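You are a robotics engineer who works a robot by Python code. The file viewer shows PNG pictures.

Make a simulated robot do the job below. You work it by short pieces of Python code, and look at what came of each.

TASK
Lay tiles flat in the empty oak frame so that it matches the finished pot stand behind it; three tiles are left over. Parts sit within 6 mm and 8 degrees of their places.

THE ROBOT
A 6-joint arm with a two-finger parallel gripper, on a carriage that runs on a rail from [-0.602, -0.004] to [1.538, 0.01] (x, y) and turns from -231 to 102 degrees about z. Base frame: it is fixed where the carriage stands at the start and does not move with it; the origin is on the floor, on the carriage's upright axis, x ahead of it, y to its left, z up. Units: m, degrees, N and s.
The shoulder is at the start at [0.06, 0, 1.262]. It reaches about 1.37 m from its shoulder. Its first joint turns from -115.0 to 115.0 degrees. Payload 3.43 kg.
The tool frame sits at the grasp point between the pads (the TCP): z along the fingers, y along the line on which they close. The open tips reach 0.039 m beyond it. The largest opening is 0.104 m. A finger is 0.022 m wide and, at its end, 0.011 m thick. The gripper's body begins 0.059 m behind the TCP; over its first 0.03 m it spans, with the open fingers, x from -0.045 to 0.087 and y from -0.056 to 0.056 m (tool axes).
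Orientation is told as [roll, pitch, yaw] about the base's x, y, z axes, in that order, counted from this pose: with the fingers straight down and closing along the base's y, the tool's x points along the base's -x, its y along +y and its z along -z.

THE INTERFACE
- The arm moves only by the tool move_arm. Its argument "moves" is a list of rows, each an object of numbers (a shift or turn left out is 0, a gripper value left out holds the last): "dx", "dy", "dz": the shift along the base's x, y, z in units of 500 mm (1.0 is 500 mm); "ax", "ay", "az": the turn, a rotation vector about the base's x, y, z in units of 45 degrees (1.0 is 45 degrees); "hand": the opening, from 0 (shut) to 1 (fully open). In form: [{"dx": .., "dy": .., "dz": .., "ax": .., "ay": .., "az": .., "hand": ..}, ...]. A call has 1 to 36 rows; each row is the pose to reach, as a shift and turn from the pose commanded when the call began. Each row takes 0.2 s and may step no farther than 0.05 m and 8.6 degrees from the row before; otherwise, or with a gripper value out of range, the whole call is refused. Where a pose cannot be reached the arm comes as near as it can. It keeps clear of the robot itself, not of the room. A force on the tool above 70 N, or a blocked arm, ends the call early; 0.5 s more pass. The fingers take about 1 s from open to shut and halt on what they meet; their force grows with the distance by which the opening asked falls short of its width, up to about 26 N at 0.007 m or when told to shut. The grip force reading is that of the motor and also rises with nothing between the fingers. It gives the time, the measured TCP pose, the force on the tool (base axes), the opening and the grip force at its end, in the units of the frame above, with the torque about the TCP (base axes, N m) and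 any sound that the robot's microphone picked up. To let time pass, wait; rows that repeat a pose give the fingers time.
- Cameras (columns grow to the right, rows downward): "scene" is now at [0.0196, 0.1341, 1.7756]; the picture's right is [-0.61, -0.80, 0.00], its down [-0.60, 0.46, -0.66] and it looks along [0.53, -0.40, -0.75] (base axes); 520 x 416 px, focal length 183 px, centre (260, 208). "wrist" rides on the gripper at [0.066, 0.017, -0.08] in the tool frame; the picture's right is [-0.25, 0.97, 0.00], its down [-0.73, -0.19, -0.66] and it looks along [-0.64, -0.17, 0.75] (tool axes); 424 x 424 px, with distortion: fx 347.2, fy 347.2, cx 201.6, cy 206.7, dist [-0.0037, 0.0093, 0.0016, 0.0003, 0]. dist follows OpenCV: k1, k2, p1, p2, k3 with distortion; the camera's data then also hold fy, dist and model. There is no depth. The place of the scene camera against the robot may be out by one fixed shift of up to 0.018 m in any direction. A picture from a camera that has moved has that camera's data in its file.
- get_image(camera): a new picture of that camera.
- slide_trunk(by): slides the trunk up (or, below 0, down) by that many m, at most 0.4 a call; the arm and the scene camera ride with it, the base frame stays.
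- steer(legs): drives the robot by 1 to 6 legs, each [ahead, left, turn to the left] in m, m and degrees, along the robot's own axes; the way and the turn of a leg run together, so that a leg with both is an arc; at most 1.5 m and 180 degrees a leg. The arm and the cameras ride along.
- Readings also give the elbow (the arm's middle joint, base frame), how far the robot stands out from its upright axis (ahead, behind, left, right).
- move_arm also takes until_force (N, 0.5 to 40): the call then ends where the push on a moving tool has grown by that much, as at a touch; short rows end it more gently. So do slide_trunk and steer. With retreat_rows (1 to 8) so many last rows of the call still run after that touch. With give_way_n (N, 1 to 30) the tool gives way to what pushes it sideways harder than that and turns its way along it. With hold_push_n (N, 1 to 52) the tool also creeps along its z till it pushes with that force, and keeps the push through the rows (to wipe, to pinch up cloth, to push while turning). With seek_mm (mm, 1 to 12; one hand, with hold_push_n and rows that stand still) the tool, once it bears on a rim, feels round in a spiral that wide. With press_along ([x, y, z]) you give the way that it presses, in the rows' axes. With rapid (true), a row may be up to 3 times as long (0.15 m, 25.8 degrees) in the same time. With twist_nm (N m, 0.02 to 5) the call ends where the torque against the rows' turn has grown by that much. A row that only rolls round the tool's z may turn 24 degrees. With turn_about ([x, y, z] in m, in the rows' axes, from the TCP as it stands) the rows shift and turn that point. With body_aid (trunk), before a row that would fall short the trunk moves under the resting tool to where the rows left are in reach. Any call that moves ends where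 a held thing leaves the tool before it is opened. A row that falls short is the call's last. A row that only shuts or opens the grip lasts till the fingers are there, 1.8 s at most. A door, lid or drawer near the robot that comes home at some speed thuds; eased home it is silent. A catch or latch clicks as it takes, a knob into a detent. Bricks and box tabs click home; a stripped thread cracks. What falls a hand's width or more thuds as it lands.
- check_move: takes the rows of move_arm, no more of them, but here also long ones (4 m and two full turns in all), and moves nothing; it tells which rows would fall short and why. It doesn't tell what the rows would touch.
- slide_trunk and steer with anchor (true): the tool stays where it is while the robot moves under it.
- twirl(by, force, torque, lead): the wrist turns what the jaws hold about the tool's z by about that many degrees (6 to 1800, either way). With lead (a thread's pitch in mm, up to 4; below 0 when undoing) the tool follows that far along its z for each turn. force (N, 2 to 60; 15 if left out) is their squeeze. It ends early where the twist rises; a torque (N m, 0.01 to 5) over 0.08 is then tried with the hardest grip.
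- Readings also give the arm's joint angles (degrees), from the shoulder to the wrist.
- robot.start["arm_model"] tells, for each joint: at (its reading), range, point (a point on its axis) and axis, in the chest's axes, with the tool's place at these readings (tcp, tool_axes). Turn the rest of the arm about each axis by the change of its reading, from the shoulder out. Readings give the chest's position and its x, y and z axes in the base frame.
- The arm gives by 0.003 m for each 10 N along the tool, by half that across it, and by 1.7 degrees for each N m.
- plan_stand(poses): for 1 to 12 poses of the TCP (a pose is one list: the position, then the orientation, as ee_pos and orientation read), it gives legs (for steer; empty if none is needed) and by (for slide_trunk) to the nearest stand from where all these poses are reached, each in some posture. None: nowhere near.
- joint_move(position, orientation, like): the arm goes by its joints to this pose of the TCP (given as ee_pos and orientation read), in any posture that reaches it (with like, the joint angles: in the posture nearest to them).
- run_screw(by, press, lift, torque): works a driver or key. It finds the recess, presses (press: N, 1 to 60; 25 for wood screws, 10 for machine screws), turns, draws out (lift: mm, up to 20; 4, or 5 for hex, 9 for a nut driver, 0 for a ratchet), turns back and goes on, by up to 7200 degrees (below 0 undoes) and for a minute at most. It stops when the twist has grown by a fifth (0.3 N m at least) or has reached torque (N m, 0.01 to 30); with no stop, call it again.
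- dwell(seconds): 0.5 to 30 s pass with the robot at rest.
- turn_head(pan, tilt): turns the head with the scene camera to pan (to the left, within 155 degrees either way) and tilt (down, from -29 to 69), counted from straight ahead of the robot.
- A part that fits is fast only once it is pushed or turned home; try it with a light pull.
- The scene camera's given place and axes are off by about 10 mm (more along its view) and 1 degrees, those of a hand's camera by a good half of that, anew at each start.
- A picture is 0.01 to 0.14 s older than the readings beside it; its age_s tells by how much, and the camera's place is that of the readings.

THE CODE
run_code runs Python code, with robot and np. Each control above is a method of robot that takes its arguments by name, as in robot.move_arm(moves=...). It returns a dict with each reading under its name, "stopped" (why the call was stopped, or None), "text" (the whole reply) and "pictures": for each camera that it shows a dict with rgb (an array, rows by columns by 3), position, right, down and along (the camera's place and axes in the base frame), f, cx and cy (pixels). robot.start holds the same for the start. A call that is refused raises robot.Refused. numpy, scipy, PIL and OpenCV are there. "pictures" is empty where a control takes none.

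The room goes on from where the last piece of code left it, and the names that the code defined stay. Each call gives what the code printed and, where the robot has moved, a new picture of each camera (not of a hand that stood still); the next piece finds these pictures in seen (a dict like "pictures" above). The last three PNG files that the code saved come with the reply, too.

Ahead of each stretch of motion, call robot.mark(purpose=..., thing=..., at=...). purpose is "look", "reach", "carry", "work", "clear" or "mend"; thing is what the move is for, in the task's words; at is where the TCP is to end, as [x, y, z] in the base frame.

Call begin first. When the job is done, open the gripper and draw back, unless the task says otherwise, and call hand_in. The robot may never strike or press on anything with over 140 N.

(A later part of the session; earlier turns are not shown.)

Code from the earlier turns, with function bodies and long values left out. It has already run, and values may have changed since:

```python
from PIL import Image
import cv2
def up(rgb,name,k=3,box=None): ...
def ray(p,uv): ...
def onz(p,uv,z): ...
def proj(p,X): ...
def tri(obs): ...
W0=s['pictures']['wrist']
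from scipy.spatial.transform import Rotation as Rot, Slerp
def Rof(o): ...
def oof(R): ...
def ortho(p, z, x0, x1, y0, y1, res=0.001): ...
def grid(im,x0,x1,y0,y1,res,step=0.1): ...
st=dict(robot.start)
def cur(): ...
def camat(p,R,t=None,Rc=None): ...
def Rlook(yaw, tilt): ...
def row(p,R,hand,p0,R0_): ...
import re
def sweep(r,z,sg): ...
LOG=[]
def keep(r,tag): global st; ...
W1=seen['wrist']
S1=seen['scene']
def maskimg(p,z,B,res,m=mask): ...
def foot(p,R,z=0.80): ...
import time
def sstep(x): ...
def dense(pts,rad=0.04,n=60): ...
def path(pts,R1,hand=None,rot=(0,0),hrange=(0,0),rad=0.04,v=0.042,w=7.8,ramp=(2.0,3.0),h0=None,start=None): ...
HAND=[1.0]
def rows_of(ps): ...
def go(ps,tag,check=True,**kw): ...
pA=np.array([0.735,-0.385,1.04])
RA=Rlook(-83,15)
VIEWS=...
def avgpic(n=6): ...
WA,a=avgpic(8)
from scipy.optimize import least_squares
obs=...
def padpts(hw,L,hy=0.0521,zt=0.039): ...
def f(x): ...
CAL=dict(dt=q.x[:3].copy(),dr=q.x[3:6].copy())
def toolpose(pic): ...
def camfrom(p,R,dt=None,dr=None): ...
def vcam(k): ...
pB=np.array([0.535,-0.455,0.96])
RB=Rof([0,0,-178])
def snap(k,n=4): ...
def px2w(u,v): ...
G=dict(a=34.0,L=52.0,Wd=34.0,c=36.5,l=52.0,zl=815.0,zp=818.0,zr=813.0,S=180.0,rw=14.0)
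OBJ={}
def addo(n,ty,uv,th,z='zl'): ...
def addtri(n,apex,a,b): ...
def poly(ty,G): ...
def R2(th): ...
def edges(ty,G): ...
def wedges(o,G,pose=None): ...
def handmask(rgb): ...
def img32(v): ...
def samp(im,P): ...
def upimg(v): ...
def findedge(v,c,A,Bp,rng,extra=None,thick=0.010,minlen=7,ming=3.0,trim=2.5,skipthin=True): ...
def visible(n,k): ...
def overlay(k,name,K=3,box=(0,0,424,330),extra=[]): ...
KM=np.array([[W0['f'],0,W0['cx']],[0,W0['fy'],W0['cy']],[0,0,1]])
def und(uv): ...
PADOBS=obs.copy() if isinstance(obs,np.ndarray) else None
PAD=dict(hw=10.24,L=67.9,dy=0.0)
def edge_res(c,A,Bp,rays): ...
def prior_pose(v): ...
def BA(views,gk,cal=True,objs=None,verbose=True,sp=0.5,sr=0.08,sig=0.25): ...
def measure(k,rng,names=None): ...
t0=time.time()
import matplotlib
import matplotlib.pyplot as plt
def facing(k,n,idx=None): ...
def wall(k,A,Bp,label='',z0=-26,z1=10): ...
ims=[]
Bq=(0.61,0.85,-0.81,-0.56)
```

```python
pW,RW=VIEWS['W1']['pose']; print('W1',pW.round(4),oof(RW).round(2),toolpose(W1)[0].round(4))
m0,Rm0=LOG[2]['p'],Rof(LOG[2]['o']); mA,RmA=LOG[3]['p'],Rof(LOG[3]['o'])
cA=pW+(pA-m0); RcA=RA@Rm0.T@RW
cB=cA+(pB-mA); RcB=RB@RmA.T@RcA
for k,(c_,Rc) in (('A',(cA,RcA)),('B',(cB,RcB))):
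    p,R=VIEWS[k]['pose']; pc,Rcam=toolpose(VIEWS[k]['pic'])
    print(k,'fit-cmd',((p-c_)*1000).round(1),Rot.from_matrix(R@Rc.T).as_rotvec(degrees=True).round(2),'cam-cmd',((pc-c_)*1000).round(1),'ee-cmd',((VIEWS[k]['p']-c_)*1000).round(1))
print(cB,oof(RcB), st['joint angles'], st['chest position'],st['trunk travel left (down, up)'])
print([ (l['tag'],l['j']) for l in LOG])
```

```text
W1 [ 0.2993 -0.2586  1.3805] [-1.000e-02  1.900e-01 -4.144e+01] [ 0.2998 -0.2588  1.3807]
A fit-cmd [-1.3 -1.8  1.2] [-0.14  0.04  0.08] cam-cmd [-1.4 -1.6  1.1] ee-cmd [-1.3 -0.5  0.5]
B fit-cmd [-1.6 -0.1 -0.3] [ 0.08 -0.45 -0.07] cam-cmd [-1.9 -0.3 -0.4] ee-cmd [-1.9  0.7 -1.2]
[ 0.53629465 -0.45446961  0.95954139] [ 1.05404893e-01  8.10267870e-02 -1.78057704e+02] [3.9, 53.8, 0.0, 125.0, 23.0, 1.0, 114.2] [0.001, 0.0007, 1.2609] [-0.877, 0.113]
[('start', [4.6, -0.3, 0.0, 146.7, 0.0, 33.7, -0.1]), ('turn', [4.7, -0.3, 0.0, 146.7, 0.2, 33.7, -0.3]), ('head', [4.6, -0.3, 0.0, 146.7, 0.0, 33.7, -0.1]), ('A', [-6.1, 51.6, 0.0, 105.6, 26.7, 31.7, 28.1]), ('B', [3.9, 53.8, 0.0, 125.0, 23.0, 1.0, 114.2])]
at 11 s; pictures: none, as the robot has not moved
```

```python
CMD=[cB.copy(),RcB.copy()]
EOFF=np.array([-1.5,-0.3,-0.2])*1e-3     # true - commanded, as last seen
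def cur(): return CMD[0]+EOFF, CMD[1]
TRK=[]
def go(ps,tag,check=True,**kw):
    rows=rows_of(ps)
    if check:
        t=robot.check_move(moves=rows)['text']
        if 'every row is in reach' not in t: raise RuntimeError(t)
    r=keep(robot.move_arm(moves=rows,**kw),tag)
    hs=[h for _,_,h in ps if h is not None]
    if hs: HAND[0]=hs[-1]
    e=np.array(r['ee_pos'])-ps[-1][0]
    CMD[0]=ps[-1][0]-EOFF; CMD[1]=ps[-1][1]
    LOG[-1]['cmd']=(CMD[0].copy(),CMD[1].copy())
    er=Rot.from_matrix(Rof(r['orientation'])@ps[-1][1].T).as_rotvec(degrees=True)
    print(tag,'rows',len(rows),'t',r['t'],'p',r['ee_pos'],'o',r['orientation'],'err mm',np.round(e*1000,1),er.round(1),'F',r['wrist_force'],'T',r['wrist_torque'],'w',r['gripper_width'],'g',r['grip_force'],'J',r['joint angles'],'stop',r['stopped'])
    extra=[l for l in r['text'].split('\n') if not re.match(r'(t|ee_pos|orientation|wrist_force|wrist_torque|gripper_width|grip_force|joint angles|elbow|trunk travel.*|robot x.*|stands out|chest position|chest axes|head pan.*):',l)]
    if extra: print('   ',extra)
    return r
def snap(k,n=4):
    pic,_=avgpic(n); VIEWS[k]=dict(pic=pic,p=np.array(st['ee_pos']),o=np.array(st['orientation']),w=st['gripper_width'],cmd=(CMD[0].copy(),CMD[1].copy()))
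    p,R=toolpose(pic); print('view',k,'cam tool',p.round(4),oof(R).round(2),'cam-cmd',((p-CMD[0])*1000).round(1),'ee-cmd',((VIEWS[k]['p']-CMD[0])*1000).round(1))
    return pic
o=OBJ['K3']['pose']; pg=np.array([o[0]*1e-3,o[1]*1e-3,0.8119-0.0045+0.039]); Rg=Rof([0,0,o[2]-180])
robot.mark(purpose='reach',thing='black square tile',at=pg.tolist())
r=go(path([pg+[0,0,0.045],pg],Rg,hand=0.047/0.104,rot=(0,0.04),hrange=(0,0.04),v=0.025,ramp=(1.5,3)),'K3 down')
snap('g1')
overlay('g1','o1.png')
```

```text
Traceback (most recent call last):
  File "code22", line 28, in <module>
    r=go(path([pg+[0,0,0.045],pg],Rg,hand=0.047/0.104,rot=(0,0.04),hrange=(0,0.04),v=0.025,ramp=(1.5,3)),'K3 down')
  File "code22", line 10, in go
    if 'every row is in reach' not in t: raise RuntimeError(t)
                                         ^^^^^^^^^^^^^^^^^^^^^
RuntimeError: would fall short: row 2 (row 2: the arm can't take that pose from this posture; short by 0.018 m and 1.0 degrees; another posture of the arm reaches the last pose; with body_aid the robot looks for a place from which the rows are in reach)
at 11 s; pictures: scene, wrist
```

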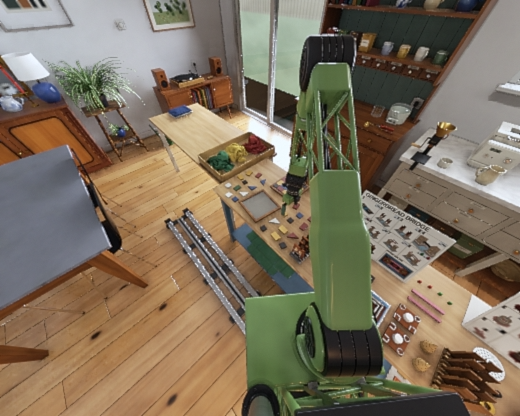

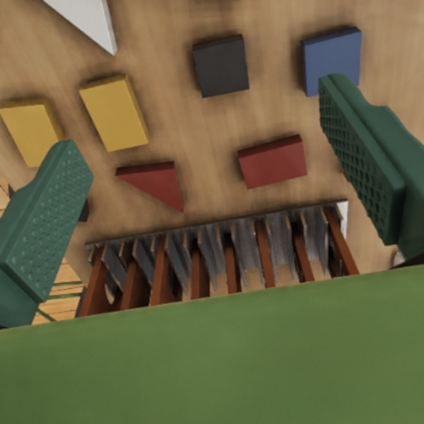

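```python
L1=np.hypot(0.0426,0.6902);L2=np.hypot(0.2935,0.357);LT=0.2145
def arm(xs,h,zs,p):
    sh=np.array([xs+0.06*np.cos(np.radians(h)),0.0065*xs+0.06*np.sin(np.radians(h))])
    d=np.array(p[:2])-sh; r=np.linalg.norm(d); az=np.degrees(np.arctan2(d[1],d[0])); dz=p[2]+LT-zs; D=np.hypot(r,dz)
    if D>L1+L2: return az-h,np.nan,np.nan,r
    el=np.degrees(np.arccos((D*D-L1*L1-L2*L2)/(2*L1*L2)))
    a=np.arctan2(dz,r)+np.arccos((D*D+L1*L1-L2*L2)/(2*D*L1)); ex=L1*np.cos(a)
    return az-h,el,np.degrees(np.arcsin((r-ex)/L2)),r
print(arm(0,-36.9,1.262,[0.5344,-0.4547,0.959]))
fr=OBJ['FR']['pose']
def f2w(u,v): return (R2(fr[2])@[u,v]+fr[:2])*1e-3
FRP=[f2w(u,v) for u in (-73,73) for v in (-73,73)]
right=[OBJ[n]['pose'][:2]*1e-3 for n in 'K1 K2 K3 Y1 Y2 R1 R2 R3 WT1 B1'.split()]
left=[OBJ[n]['pose'][:2]*1e-3 for n in 'K4 Y3 Y4 R4 B2 W1 W2 WT2 BT1 BT2'.split()]
def rep(xs,h,zs,P):
    a=np.array([arm(xs,h,zs,[*p,z]) for p in P for z in (0.846,0.90)])
    print(xs,h,zs,'J1',a[:,0].min().round(),a[:,0].max().round(),'elbow',a[:,1].min().round(),a[:,1].max().round(),'wrist',a[:,2].min().round(1),a[:,2].max().round(),'r',a[:,3].min().round(2),a[:,3].max().round(2))
print('right');rep(0,-36.9,1.262,right+FRP)
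for xs,zs in [(-0.2,1.262),(-0.25,1.262),(-0.2,1.15),(-0.22,1.18),(-0.18,1.11),(-0.15,1.06)]: rep(xs,-31,zs,right+FRP)
print('left')
for xs,h,zs in [(0,-36.9,1.15),(0.05,-31,1.15),(0.08,-31,1.15),(0.1,-31,1.15)]: rep(xs,h,zs,left+FRP)
o=OBJ['K3']['pose']
for tilt in ([0,0],[0.1,0.1],[-0.1,-0.1],[0.3,0.3],[-0.3,-0.3],[0.3,-0.3],[-0.3,0.3]):
    ps=path([pg+[0,0,0.045],pg],Rof([*tilt,o[2]-180]),hand=0.047/0.104,rot=(0,0.04),hrange=(0,0.04),v=0.025,ramp=(1.5,3))
    print(tilt,robot.check_move(moves=rows_of(ps))['text'][:130])
Bq=(-0.7,0.5,-0.85,0.0)
Image.fromarray(grid(ortho(S1,0.80,*Bq),*Bq,0.001)).save('o1.png')
Image.fromarray(grid(ortho(seen['scene'],0.80,*Bq),*Bq,0.001)).save('o2.png')
```

```text
(np.float64(-3.819527143693641), np.float64(115.19096320594944), np.float64(7.162126410320058), np.float64(0.641788082661137))
right
0 -36.9 1.262 J1 -18.0 15.0 elbow 78.0 135.0 wrist -23.7 32.0 r 0.47 0.89
-0.2 -31 1.262 J1 -12.0 13.0 elbow 41.0 114.0 wrist 0.1 56.0 r 0.64 1.06
-0.25 -31 1.262 J1 -10.0 14.0 elbow 25.0 108.0 wrist 5.6 65.0 r 0.69 1.11
-0.2 -31 1.15 J1 -12.0 13.0 elbow 46.0 116.0 wrist 7.0 60.0 r 0.64 1.06
-0.22 -31 1.18 J1 -11.0 14.0 elbow 40.0 113.0 wrist 7.0 62.0 r 0.66 1.08
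-0.18 -31 1.11 J1 -13.0 13.0 elbow 51.0 118.0 wrist 8.1 59.0 r 0.62 1.05
-0.15 -31 1.06 J1 -15.0 12.0 elbow 57.0 122.0 wrist 9.6 58.0 r 0.6 1.02
left
0 -36.9 1.15 J1 2.0 21.0 elbow 18.0 108.0 wrist 13.6 76.0 r 0.7 1.14
0.05 -31 1.15 J1 -7.0 13.0 elbow 37.0 114.0 wrist 8.5 65.0 r 0.65 1.09
0.08 -31 1.15 J1 -8.0 13.0 elbow 45.0 118.0 wrist 5.4 60.0 r 0.63 1.07
0.1 -31 1.15 J1 -10.0 12.0 elbow 49.0 120.0 wrist 3.3 58.0 r 0.61 1.05
[0, 0] would fall short: row 2 (row 2: the arm can't take that pose from this posture; short by 0.018 m and 1.0 degrees; another posture 
[0.1, 0.1] would fall short: row 2 (row 2: the arm can't take that pose from this posture; short by 0.018 m and 1.0 degrees; another posture 
[-0.1, -0.1] would fall short: row 2 (row 2: the arm can't take that pose from this posture; short by 0.017 m and 1.0 degrees; another posture 
[0.3, 0.3] would fall short: row 2 (row 2: the arm can't take that pose from this posture; short by 0.011 m and 1.0 degrees; another posture 
[-0.3, -0.3] would fall short: row 2 (row 2: the arm can't take that pose from this posture; short by 0.017 m and 1.0 degrees; another posture 
[0.3, -0.3] would fall short: row 2 (row 2: the arm can't take that pose from this posture; short by 0.009 m and 1.0 degrees; another posture 
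[-0.3, 0.3] would fall short: row 2, 3 (row 2: the arm can't take that pose from this posture; short by 0.019 m and 1.0 degrees; another postu
at 11 s; pictures: scene, wrist, o1.png, o2.png
```

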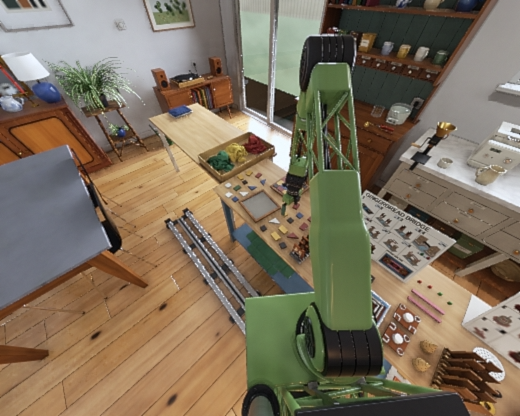

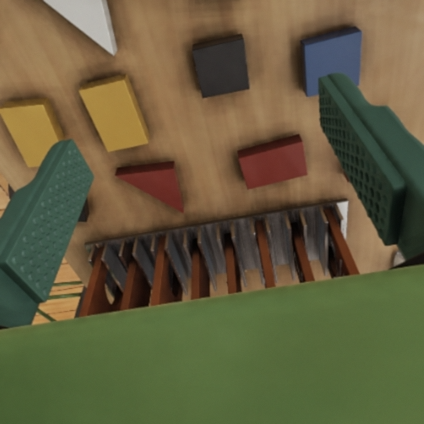

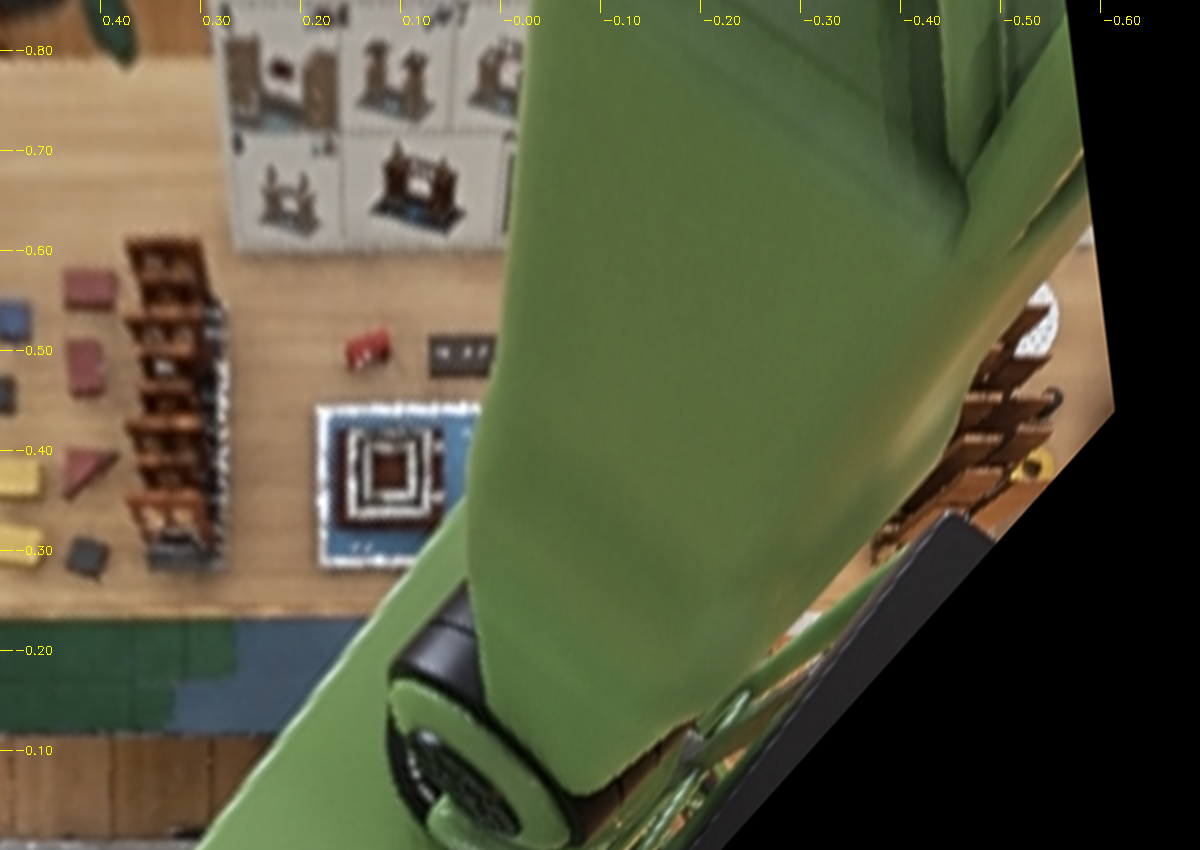

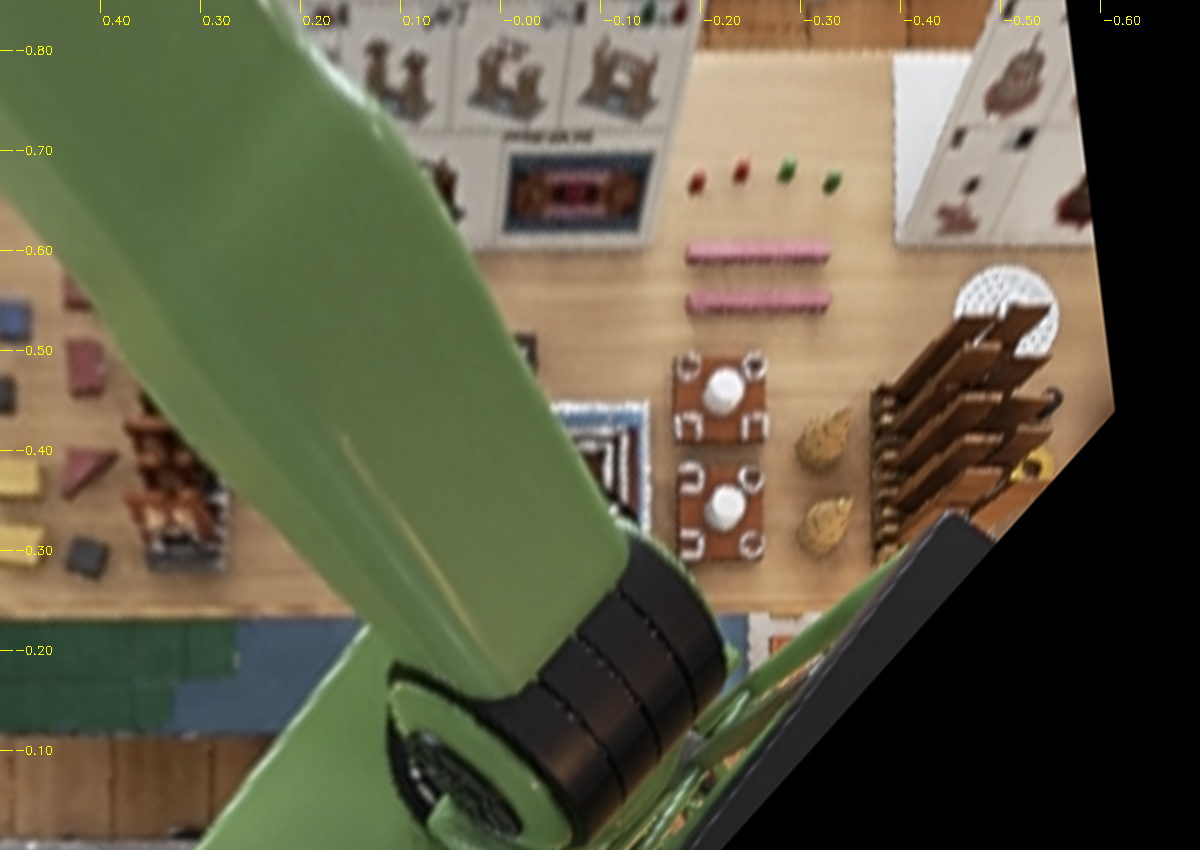

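```python
rep(-0.235,-30,1.13,right+FRP); rep(0.04,-30,1.13,left+FRP)
h=np.radians(-36.9); d=np.array([-0.235,-0.0015])
leg=[float(d@[np.cos(h),np.sin(h)]),float(d@[-np.sin(h),np.cos(h)]),0.0]
robot.mark(purpose='reach',thing='black square tile',at=[0.5344,-0.4547,0.959])
r=keep(robot.steer(legs=[leg,[0,0,7.0]],anchor=True),'back'); print(r['text'])
```

```text
-0.235 -30 1.13 J1 -12.0 13.0 elbow 37.0 112.0 wrist 12.1 67.0 r 0.67 1.1
0.04 -30 1.13 J1 -7.0 13.0 elbow 35.0 113.0 wrist 10.9 68.0 r 0.66 1.1
t: 17.2
ee_pos: [0.5348, -0.4533, 0.9583]
orientation: [-0.1, 0.7, -177.9]
wrist_force: [-0.5, 0.3, 0.1]
wrist_torque: [0.0, 0.0, 0.01]
gripper_width: 0.1042
grip_force: 0.0
joint angles: [0.4, 58.6, 0.0, 99.2, 1.3, 21.7, 146.1]
elbow: [0.3452, -0.3427, 1.5815]
trunk travel left (down, up): [-0.877, 0.113]
robot x, y, heading: [-0.2368, 0.0006, -30.3]
stands out: [1.791, 0.584, 1.134, 0.421]
chest position: [-0.2333, -0.0011, 1.2627]
chest axes: [[0.8641, -0.5032, 0.0001], [0.5032, 0.8641, 0.0001], [-0.0001, 0.0, 1.0]]
head pan, tilt: [-5.0, 52.0]
at 17 s; pictures: scene, wrist
```

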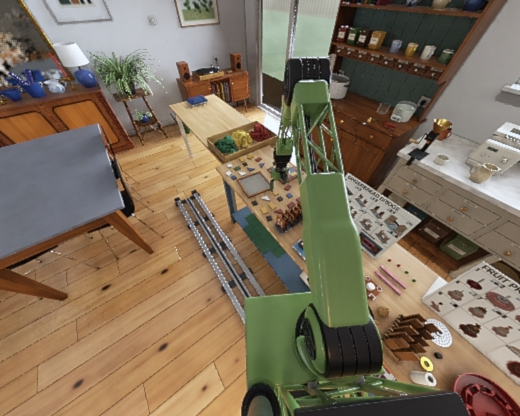

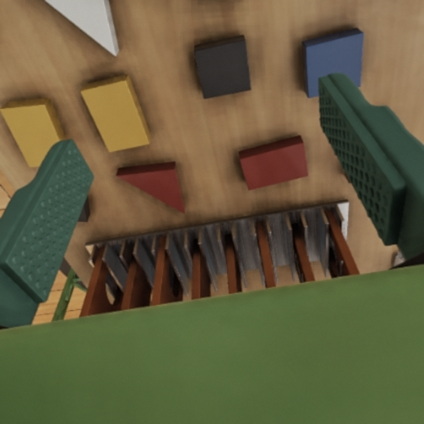

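```python
r=keep(robot.slide_trunk(by=-0.13,anchor=True),'trunk'); print(r['text'])
snap('B2')
c1=vcam('W1');cB_=vcam('B')
def planeint(cw,uv,cb,a,b):
    n=np.cross(ray(cb,a)[0],ray(cb,b)[0]); d=ray(cw,uv)[0]
    return cw['position']+d*((cb['position']-cw['position'])@n)/(d@n)
f3=lambda u,v:(u/3-.5,v/3-.5)
print(planeint(c1,(178/4+100-.5,598/4-.5),cB_,f3(998,620),f3(1078,822)))
print(planeint(c1,(247/4+100-.5,492/4-.5),cB_,f3(790,662),f3(826,858)))
print(planeint(c1,(368/4+100-.5,308/4-.5),cB_,f3(497,712),f3(474,915)))
print(planeint(c1,(460/4+100-.5,163/4-.5),cB_,f3(308,748),f3(262,945)))
print(tri([(c1,(460/4+100-.5,163/4-.5)),(vcam('W0'),f3(22,95))]))
up(W0['rgb'],'o1.png',12,(0,0,60,45));up(W1['rgb'],'o2.png',6,(105,0,230,155))
```

```text
t: 19.8
ee_pos: [0.536, -0.4536, 0.9588]
orientation: [-0.1, 0.7, -177.9]
wrist_force: [0.0, 0.0, -0.1]
wrist_torque: [-0.01, 0.02, 0.02]
gripper_width: 0.1042
grip_force: 0.1
joint angles: [0.4, 49.4, 0.0, 99.8, 0.9, 30.3, 146.5]
elbow: [0.2969, -0.3143, 1.5475]
trunk travel left (down, up): [-0.747, 0.243]
robot x, y, heading: [-0.2368, 0.0006, -30.3]
stands out: [1.791, 0.584, 1.134, 0.421]
chest position: [-0.2335, -0.0018, 1.1321]
chest axes: [[0.8642, -0.5031, 0.0001], [0.5031, 0.8642, 0.0], [-0.0001, 0.0, 1.0]]
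head pan, tilt: [-5.0, 52.0]
view B2 cam tool [ 0.535  -0.4529  0.9606] [-1.2000e-01  6.9000e-01 -1.7795e+02] cam-cmd [-1.3  1.6  1.1] ee-cmd [-0.3  0.9 -0.7]
[ 0.36631774 -0.54459651  0.91179102]
[ 0.36671951 -0.47960722  0.91011064]
[ 0.36785532 -0.38144232  0.9068256 ]
[ 0.37152971 -0.31984426  0.88342815]
(array([ 0.36433971, -0.31095483,  0.92765157]), [array([0.5, 0.7]), array([-0.2, -0.9])])
at 20 s; pictures: scene, wrist, o1.png, o2.png
```

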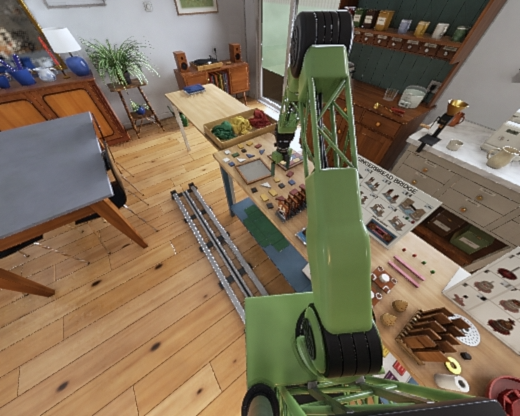

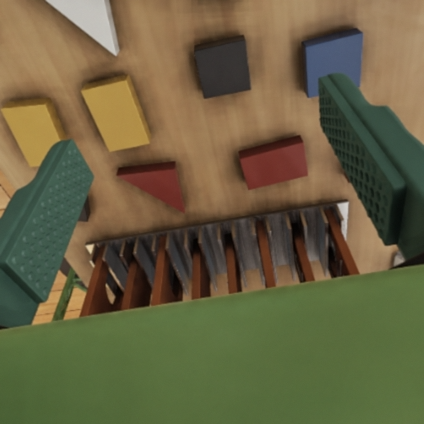

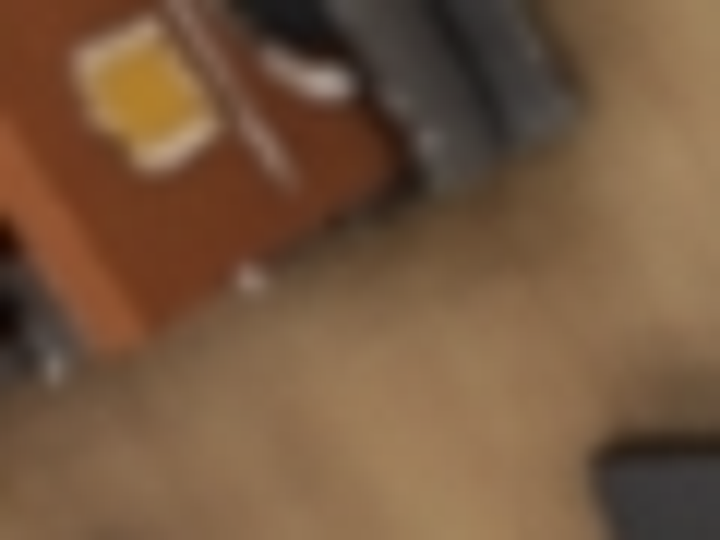

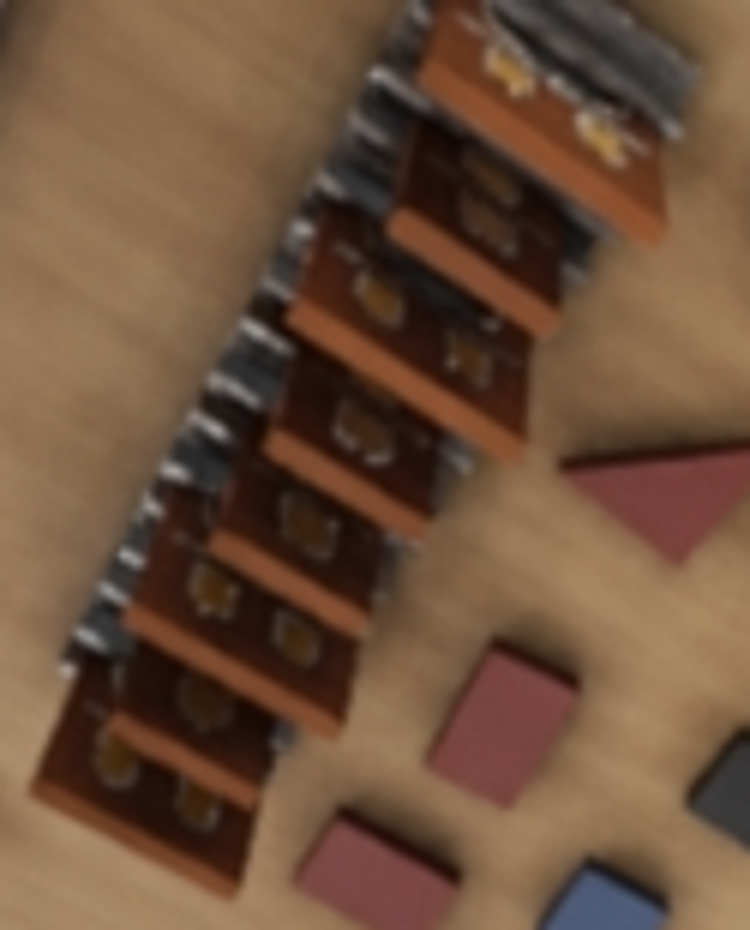

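```python
def locview(k,names=None,rngs=(3,1.5),sp=0.8,sr=0.1):
    for rng in rngs:
        measure(k,rng,names); BA([k],[],cal=False,objs=[],verbose=rng==rngs[-1],sp=sp,sr=sr)
    return VIEWS[k]['pose']
p,R=locview('B2',['K3','Y1','Y2','R1','RT','B1','WT1']); print(p.round(4),oof(R).round(2))
CMD[0]=p.copy();CMD[1]=R.copy();EOFF=np.zeros(3)
o=OBJ['K3']['pose']; pg=np.array([o[0]*1e-3,o[1]*1e-3,0.8119-0.0042+0.039]); Rg=Rof([0,0,o[2]-180])
robot.mark(purpose='reach',thing='black square tile',at=pg.tolist())
r=go(path([pg+[0,0,0.045],pg],Rg,hand=0.047/0.104,rot=(0,0.04),hrange=(0,0.04),v=0.025,ramp=(1.5,3)),'K3 down')
snap('g1')
overlay('g1','o1.png')
```

```text
{}
B2 69 mad px 0.06 corr [ 0.47 -0.86 -0.5  -0.08  0.04  0.01]
[ 0.5355 -0.4537  0.9602] [-4.0000e-02  6.5000e-01 -1.7795e+02]
K3 down rows 7 t 21.6 p [0.5205, -0.4687, 0.8442] o [-0.2, -0.3, 178.8] err mm [ 1.   0.2 -2.5] [0.2 0.3 0.2] F [0.4, 0.7, 0.7] T [0.0, 0.05, -0.02] w 0.0464 g 0.1 J [1.8, 57.4, 0.0, 99.9, 0.0, 22.9, 149.2] stop None
    ["joints allow a turn about the tool's z of: [20.0, -320.0]"]
view g1 cam tool [ 0.5202 -0.4697  0.8438] [-8.0000e-02 -1.1000e-01  1.7889e+02] cam-cmd [ 0.7 -0.8 -2.9] ee-cmd [ 1.   0.2 -2.5]
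at 22 s; pictures: scene, wrist, o1.png
```

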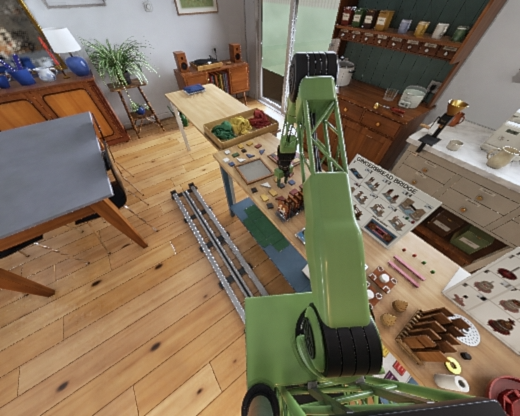

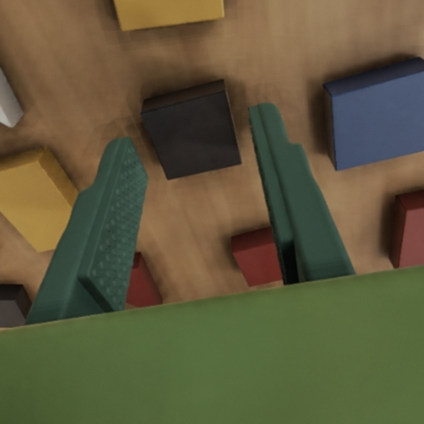

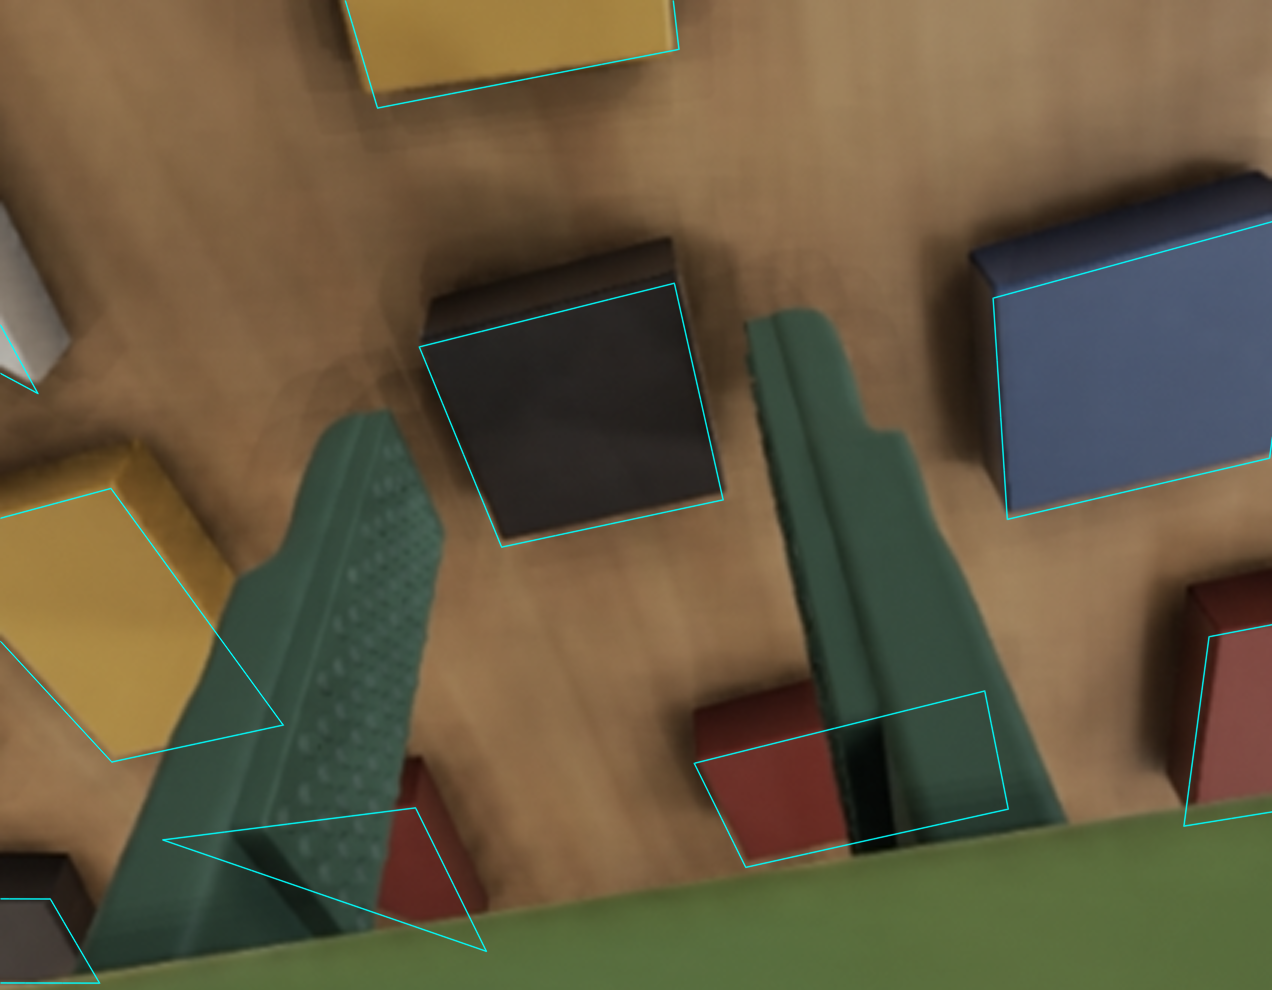

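```python
def BA(views,gk,cal=True,objs=None,verbose=True,sp=0.6,sr=0.08,sig=0.25,iters=8,po=(4,4,4)):
    alln=sorted({o[0] for k in views for o in VIEWS[k]['obs']})
    names=alln if objs is None else [n for n in objs if n in alln]
    x0=[];ix={}
    def add(key,val): ix[key]=np.arange(len(x0),len(x0)+len(val)); x0.extend(val)
    if cal: add('cal',np.r_[CAL['dt'],CAL['dr']]); add('pad',[PAD['hw'],PAD['L'],PAD['dy']])
    for g_ in gk: add('G'+g_,[G[g_]])
    ng=len(x0)
    for n in names: add('o'+n,OBJ[n]['pose'])
    for k in views: add('v'+k,VIEWS[k].get('corr',np.zeros(6)))
    x0=np.array(x0,float); pre={}
    for k in views:
        ob=VIEWS[k]['obs']; pre[k]=(prior_pose(VIEWS[k]),und([o[2] for o in ob]) if ob else np.zeros((0,3)),np.array([o[3] for o in ob]))
    vs=[k for k in views if VIEWS[k]['obs']]
    W=np.concatenate([pre[k][2] for k in vs])/sig
    rowv=np.concatenate([[ix['v'+k][0]]*len(VIEWS[k]['obs']) for k in vs]); rowo=np.array([ix['o'+o[0]][0] if o[0] in names else -1 for k in vs for o in VIEWS[k]['obs']])
    def unpack(x):
        Gx=dict(G); Gx.update({g_:x[ix['G'+g_]][0] for g_ in gk})
        return Gx,(x[ix['cal']] if cal else np.r_[CAL['dt'],CAL['dr']])
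    def vpose(k,x):
        (p,R),_,_=pre[k]; d=x[ix['v'+k]]; return p+d[:3]*1e-3,Rot.from_rotvec(np.radians(d[3:])).as_matrix()@R
    def f(x):
        Gx,cc=unpack(x); E={n:wedges(OBJ[n],Gx,x[ix['o'+n]] if n in names else None) for n in alln}; out=[]
        for k in vs:
            ob=VIEWS[k]['obs']; c=camfrom(*vpose(k,x),cc[:3],cc[3:])
            out.append(edge_res(c,np.array([E[o[0]][o[1]][0] for o in ob]),np.array([E[o[0]][o[1]][1] for o in ob]),pre[k][1]))
        return np.concatenate(out)
    def fp(x):
        pd=x[ix['pad']]; cc=x[ix['cal']]; c=camfrom(np.zeros(3),np.eye(3),cc[:3],cc[3:])
        return np.r_[(proj(c,padpts(pd[0]*1e-3,pd[1]*1e-3,0.0521+pd[2]*1e-3))-PADOBS).ravel()/0.8,pd[2]/0.3]
    pw=np.zeros(len(x0)); pm=x0.copy()
    for g_ in gk: pw[ix['G'+g_]]=1/10
    for n in names:
        pr=OBJ[n].get('prior'); pw[ix['o'+n]]=1/np.array(pr[1] if pr else po,float)
        if pr: pm[ix['o'+n]]=pr[0]
    for k in views: pw[ix['v'+k]]=1/np.array(VIEWS[k].get('sig',[sp]*3+[sr]*3)); pm[ix['v'+k]]=0
    x=x0.copy(); e=1e-3
    for it in range(iters):
        r=f(x); J=np.zeros((len(r),len(x)))
        for j in range(ng): xx=x.copy(); xx[j]+=e; J[:,j]=(f(xx)-r)/e
        for j in range(6):
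            xx=x.copy(); xx[[ix['v'+k][j] for k in views]]+=e; J[np.arange(len(r)),rowv+j]=(f(xx)-r)/e
        if names:
          for j in range(3):
            xx=x.copy(); xx[[ix['o'+n][j] for n in names]]+=e; m=rowo>=0; J[np.where(m)[0],rowo[m]+j]=((f(xx)-r)/e)[m]
        sc=2.0*max(1,4-1.5*it); w=W/np.sqrt(1+(r*W/sc)**2)
        H=(J*w[:,None]).T@(J*w[:,None])+np.diag(pw**2); g_=J.T@(w*w*r)+pw**2*(x-pm)
        if cal:
            rp=fp(x); Jp=np.zeros((len(rp),len(x)))
            for j in range(9): xx=x.copy(); xx[j]+=e; Jp[:,j]=(fp(xx)-rp)/e
            H+=Jp.T@Jp; g_+=Jp.T@rp
        x-=np.linalg.solve(H,g_)
    Gx,cc=unpack(x); G.update(Gx); r=f(x); sd=np.sqrt(np.diag(np.linalg.inv(H)))
    if cal: CAL['dt'],CAL['dr']=cc[:3].copy(),cc[3:].copy(); PAD['hw'],PAD['L'],PAD['dy']=x[ix['pad']]
    for n in names: OBJ[n]['pose']=x[ix['o'+n]].copy(); OBJ[n]['sd']=sd[ix['o'+n]]
    for k in views:
        VIEWS[k]['corr']=x[ix['v'+k]].copy(); VIEWS[k]['pose']=vpose(k,x); VIEWS[k]['res']=r[rowv==ix['v'+k][0]]; VIEWS[k]['sd']=sd[ix['v'+k]]
    if verbose:
        if cal: print('cal',cc.round(2),'+-',sd[ix['cal']].round(2),'pad',x[ix['pad']].round(2))
        if gk: print(' '.join('%s %.2f(%.2f)'%(g_,G[g_],sd[ix['G'+g_]][0]) for g_ in gk))
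        for k in (vs if verbose is True else verbose): print(k,len(VIEWS[k]['res']),'mad px %.2f'%np.median(np.abs(VIEWS[k]['res'])),'corr',VIEWS[k]['corr'].round(2))
np.set_printoptions(suppress=True,linewidth=200)
GK=['a','L','Wd','c','l','zl','zr','S','rw']
locview('g1',['K3','Y2','R1','B1'],rngs=(4,2))
t0=time.time()
for rng in (4,2,1.5):
    for k in VIEWS: measure(k,rng if k=='g1' else 1.5)
    BA(list(VIEWS),GK,verbose=rng==1.5)
print(time.time()-t0)
print(VIEWS['g1']['pose'][0],OBJ['K3']['pose'], 'depth',G['zl']-(VIEWS['g1']['pose'][0][2]-0.039)*1000)
overlay('g1','o1.png')
```

```text
g1 40 mad px 0.16 corr [-0.66  0.4   0.37  0.14 -0.03 -0.11]
cal [  5.57   4.31 -14.11  -0.27  -0.46   0.22] +- [0.39 0.2  0.66 0.05 0.06 0.08] pad [10.28 68.52  0.26]
a 34.14(0.09) L 52.39(0.13) Wd 34.62(0.09) c 36.28(0.10) l 51.98(0.16) zl 811.91(0.75) zr 815.83(0.91) S 184.38(0.40) rw 13.53(0.17)
W0 64 mad px 0.11 corr [ 0.14 -0.24 -0.19  0.    0.01  0.  ]
W1 68 mad px 0.13 corr [-0.71  0.25 -0.1   0.02  0.11 -0.04]
A 68 mad px 0.09 corr [ 0.09 -0.1   0.1  -0.02 -0.01  0.04]
B 68 mad px 0.08 corr [ 0.48  0.32  0.22 -0.05  0.05  0.03]
B2 69 mad px 0.06 corr [ 0.58 -0.73 -0.41 -0.09  0.03  0.03]
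g1 50 mad px 0.09 corr [-0.59  0.51  0.38  0.1  -0.02 -0.07]
4.894798040390015
[ 0.51959545 -0.46919963  0.84413388] [ 519.63107199 -468.7984593    -1.26071362] depth 6.771598825184469
at 22 s; pictures: o1.png
```

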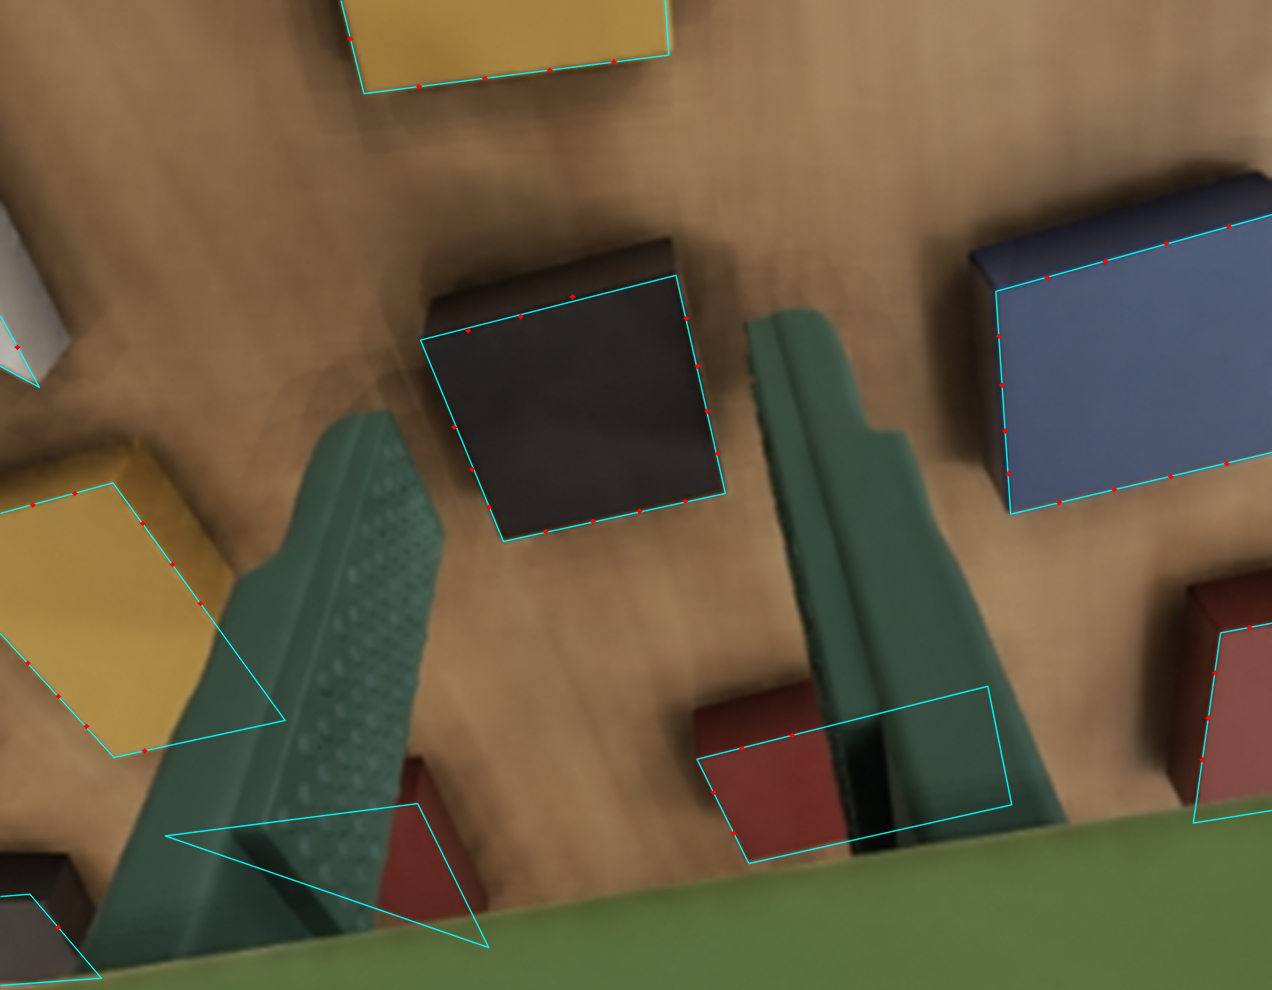

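```python
EOFF=VIEWS['g1']['pose'][0]-CMD[0]; print(EOFF)
p,R=cur(); p2=p+[0,0,0.0025]
r=go([(p2,R,None),(p2,R,0.030/0.104),(p2,R,0.030/0.104)],'K3 grip')
snap('g1b'); p,R=locview('g1b',['Y2','R1','B1','YS','WT1'],rngs=(4,2,1.5)); print(p,(p-CMD[0])*1000,oof(R))
overlay('g1b','o1.png')
```

```text
[ 0.0001085  -0.00031519 -0.00256612]
K3 grip rows 3 t 22.4 p [0.5195, -0.4703, 0.8472] o [-0.2, -0.2, 178.8] err mm [-0.1 -1.1  0.6] [0.2 0.2 0.2] F [-0.7, 0.7, 0.5] T [0.0, -0.01, 0.02] w 0.0297 g 0.0 J [1.8, 57.1, 0.0, 100.1, 0.0, 23.0, 149.1] stop None
    ['mean force: [0.19, 0.26, -0.18]', "joints allow a turn about the tool's z of: [20.0, -320.0]"]
view g1b cam tool [ 0.5183 -0.469   0.8473] [ -0.11  -0.07 178.84] cam-cmd [-1.2 -0.1 -1.9] ee-cmd [ 0.  -1.4 -2. ]
g1b 36 mad px 0.07 corr [ 0.16 -0.42  0.26  0.03  0.05 -0.01]
[ 0.51843514 -0.46943489  0.84756301] [-1.05180044 -0.55044815 -1.63698819] [ -0.13838135  -0.11631114 178.82647809]
at 22 s; pictures: scene, wrist, o1.png
```

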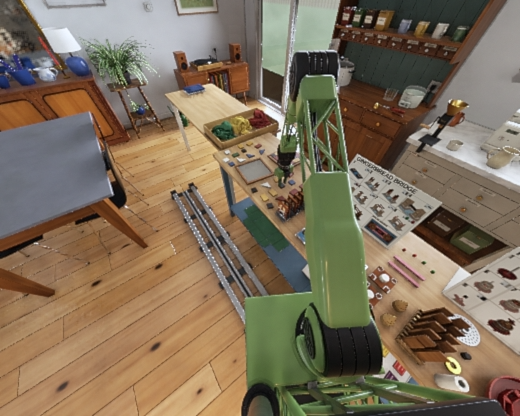

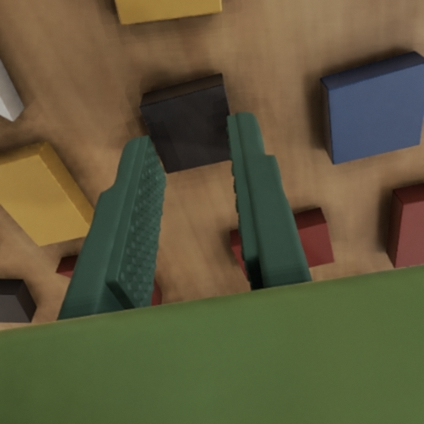

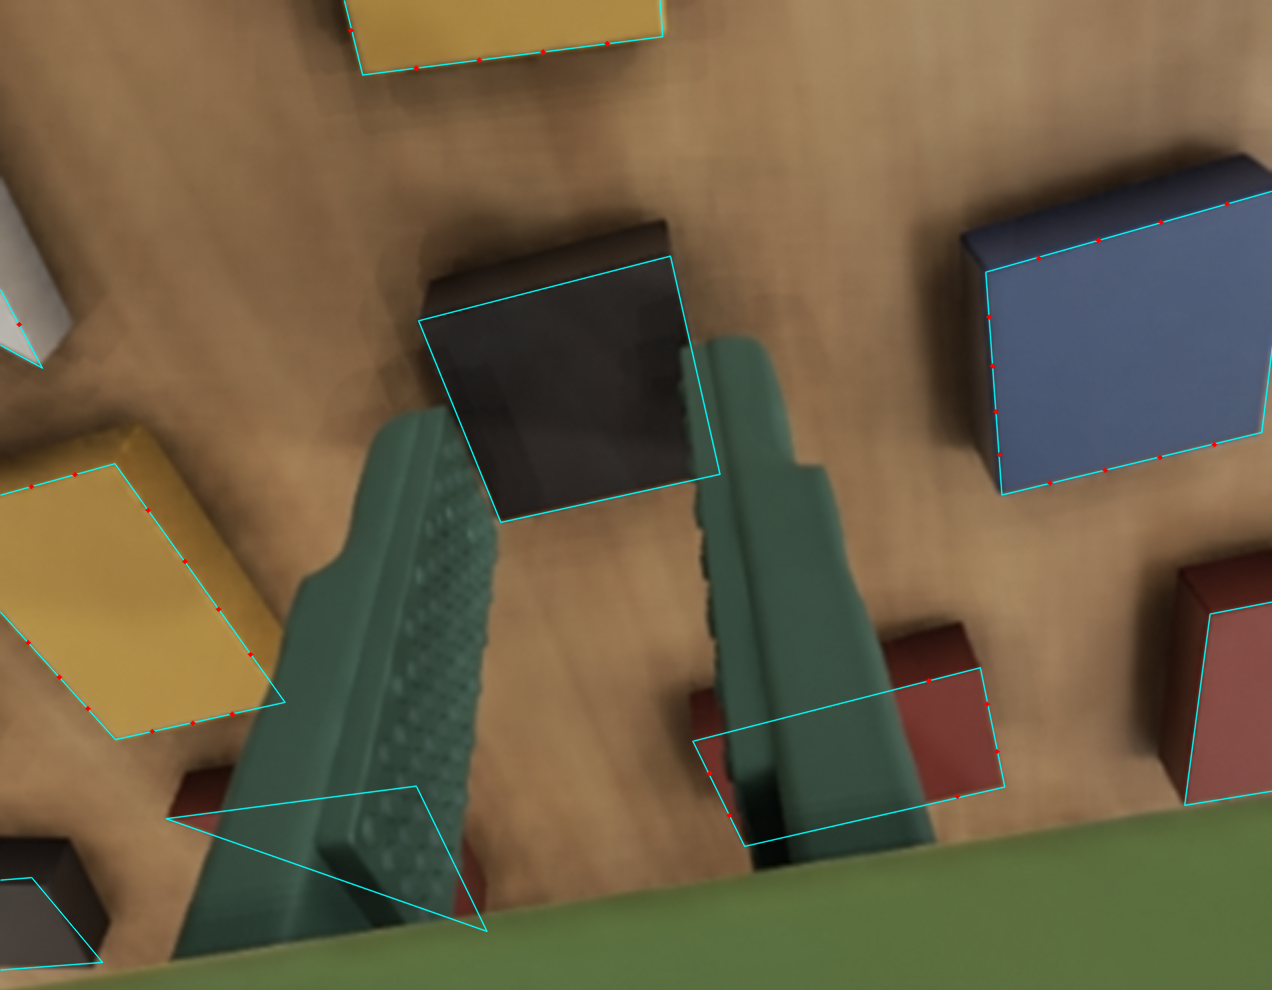

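```python
ct=camfrom(np.zeros(3),np.eye(3))
def ony(uv,y):
    d=ray(ct,uv)[0]; return (ct['position']+d*(y-ct['position'][1])/d[1])*1000
for name,w,L_,R_ in [('open',0.1042,[PADOBS[0],PADOBS[1],PADOBS[2],PADOBS[3]],[PADOBS[4],PADOBS[5],PADOBS[6],PADOBS[7]]),('46',0.0464,[f3(388,410),f3(444,530),f3(238,830)],[f3(746,323)]),('30',0.0297,[f3(447,406),f3(497,530),f3(352,840)],[f3(682,349)])]:
    print(name,[ony(u,-w/2-0.00026).round(1) for u in L_],[ony(u,w/2+0.00026).round(1) for u in R_])
for w in (0.0464,0.0297): print(w,((proj(ct,padpts(0.01028,0.0685,w/2+0.00026))+0.5)*3).round().tolist())
def upg(k,name,box,K=6,gam=0.6):
    a=img32(VIEWS[k])[box[1]:box[3],box[0]:box[2]]; a=cv2.resize(a,None,fx=K,fy=K,interpolation=cv2.INTER_CUBIC)
    Image.fromarray((255*(np.clip(a,0,255)/255)**gam).astype(np.uint8)).save(name)
upg('g1','o1.png',(70,70,310,320),4);upg('g1b','o2.png',(70,70,310,320),4)
```

```text
open [array([ 10.8, -52.4,  38.8]), array([-10.5, -52.4,  38.9]), array([ 10.2, -52.4, -29.7]), array([-10.2, -52.4, -29.3])] [array([10.3, 52.4, 38.8]), array([-9.9, 52.4, 38.8]), array([ 10.3,  52.4, -29.5]), array([-10.4,  52.4, -29.5])]
46 [array([ 11.4, -23.5,  26.8]), array([ -9.2, -23.5,  27.3]), array([ 14.5, -23.5, -43.3])] [array([24.2, 23.5,  0.8])]
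30 [array([ 11. , -15.1,  24.6]), array([ -9. , -15.1,  24.1]), array([ 11.3, -15.1, -43.7])] [array([ 3.9, 15.1, 38.5])]
0.0464 [[404.0, 372.0], [455.0, 490.0], [299.0, 734.0], [387.0, 864.0], [733.0, 290.0], [758.0, 420.0], [813.0, 635.0], [840.0, 787.0]]
0.0297 [[460.0, 358.0], [507.0, 478.0], [385.0, 718.0], [463.0, 851.0], [672.0, 305.0], [702.0, 433.0], [715.0, 654.0], [755.0, 802.0]]
at 22 s; pictures: o1.png, o2.png
```

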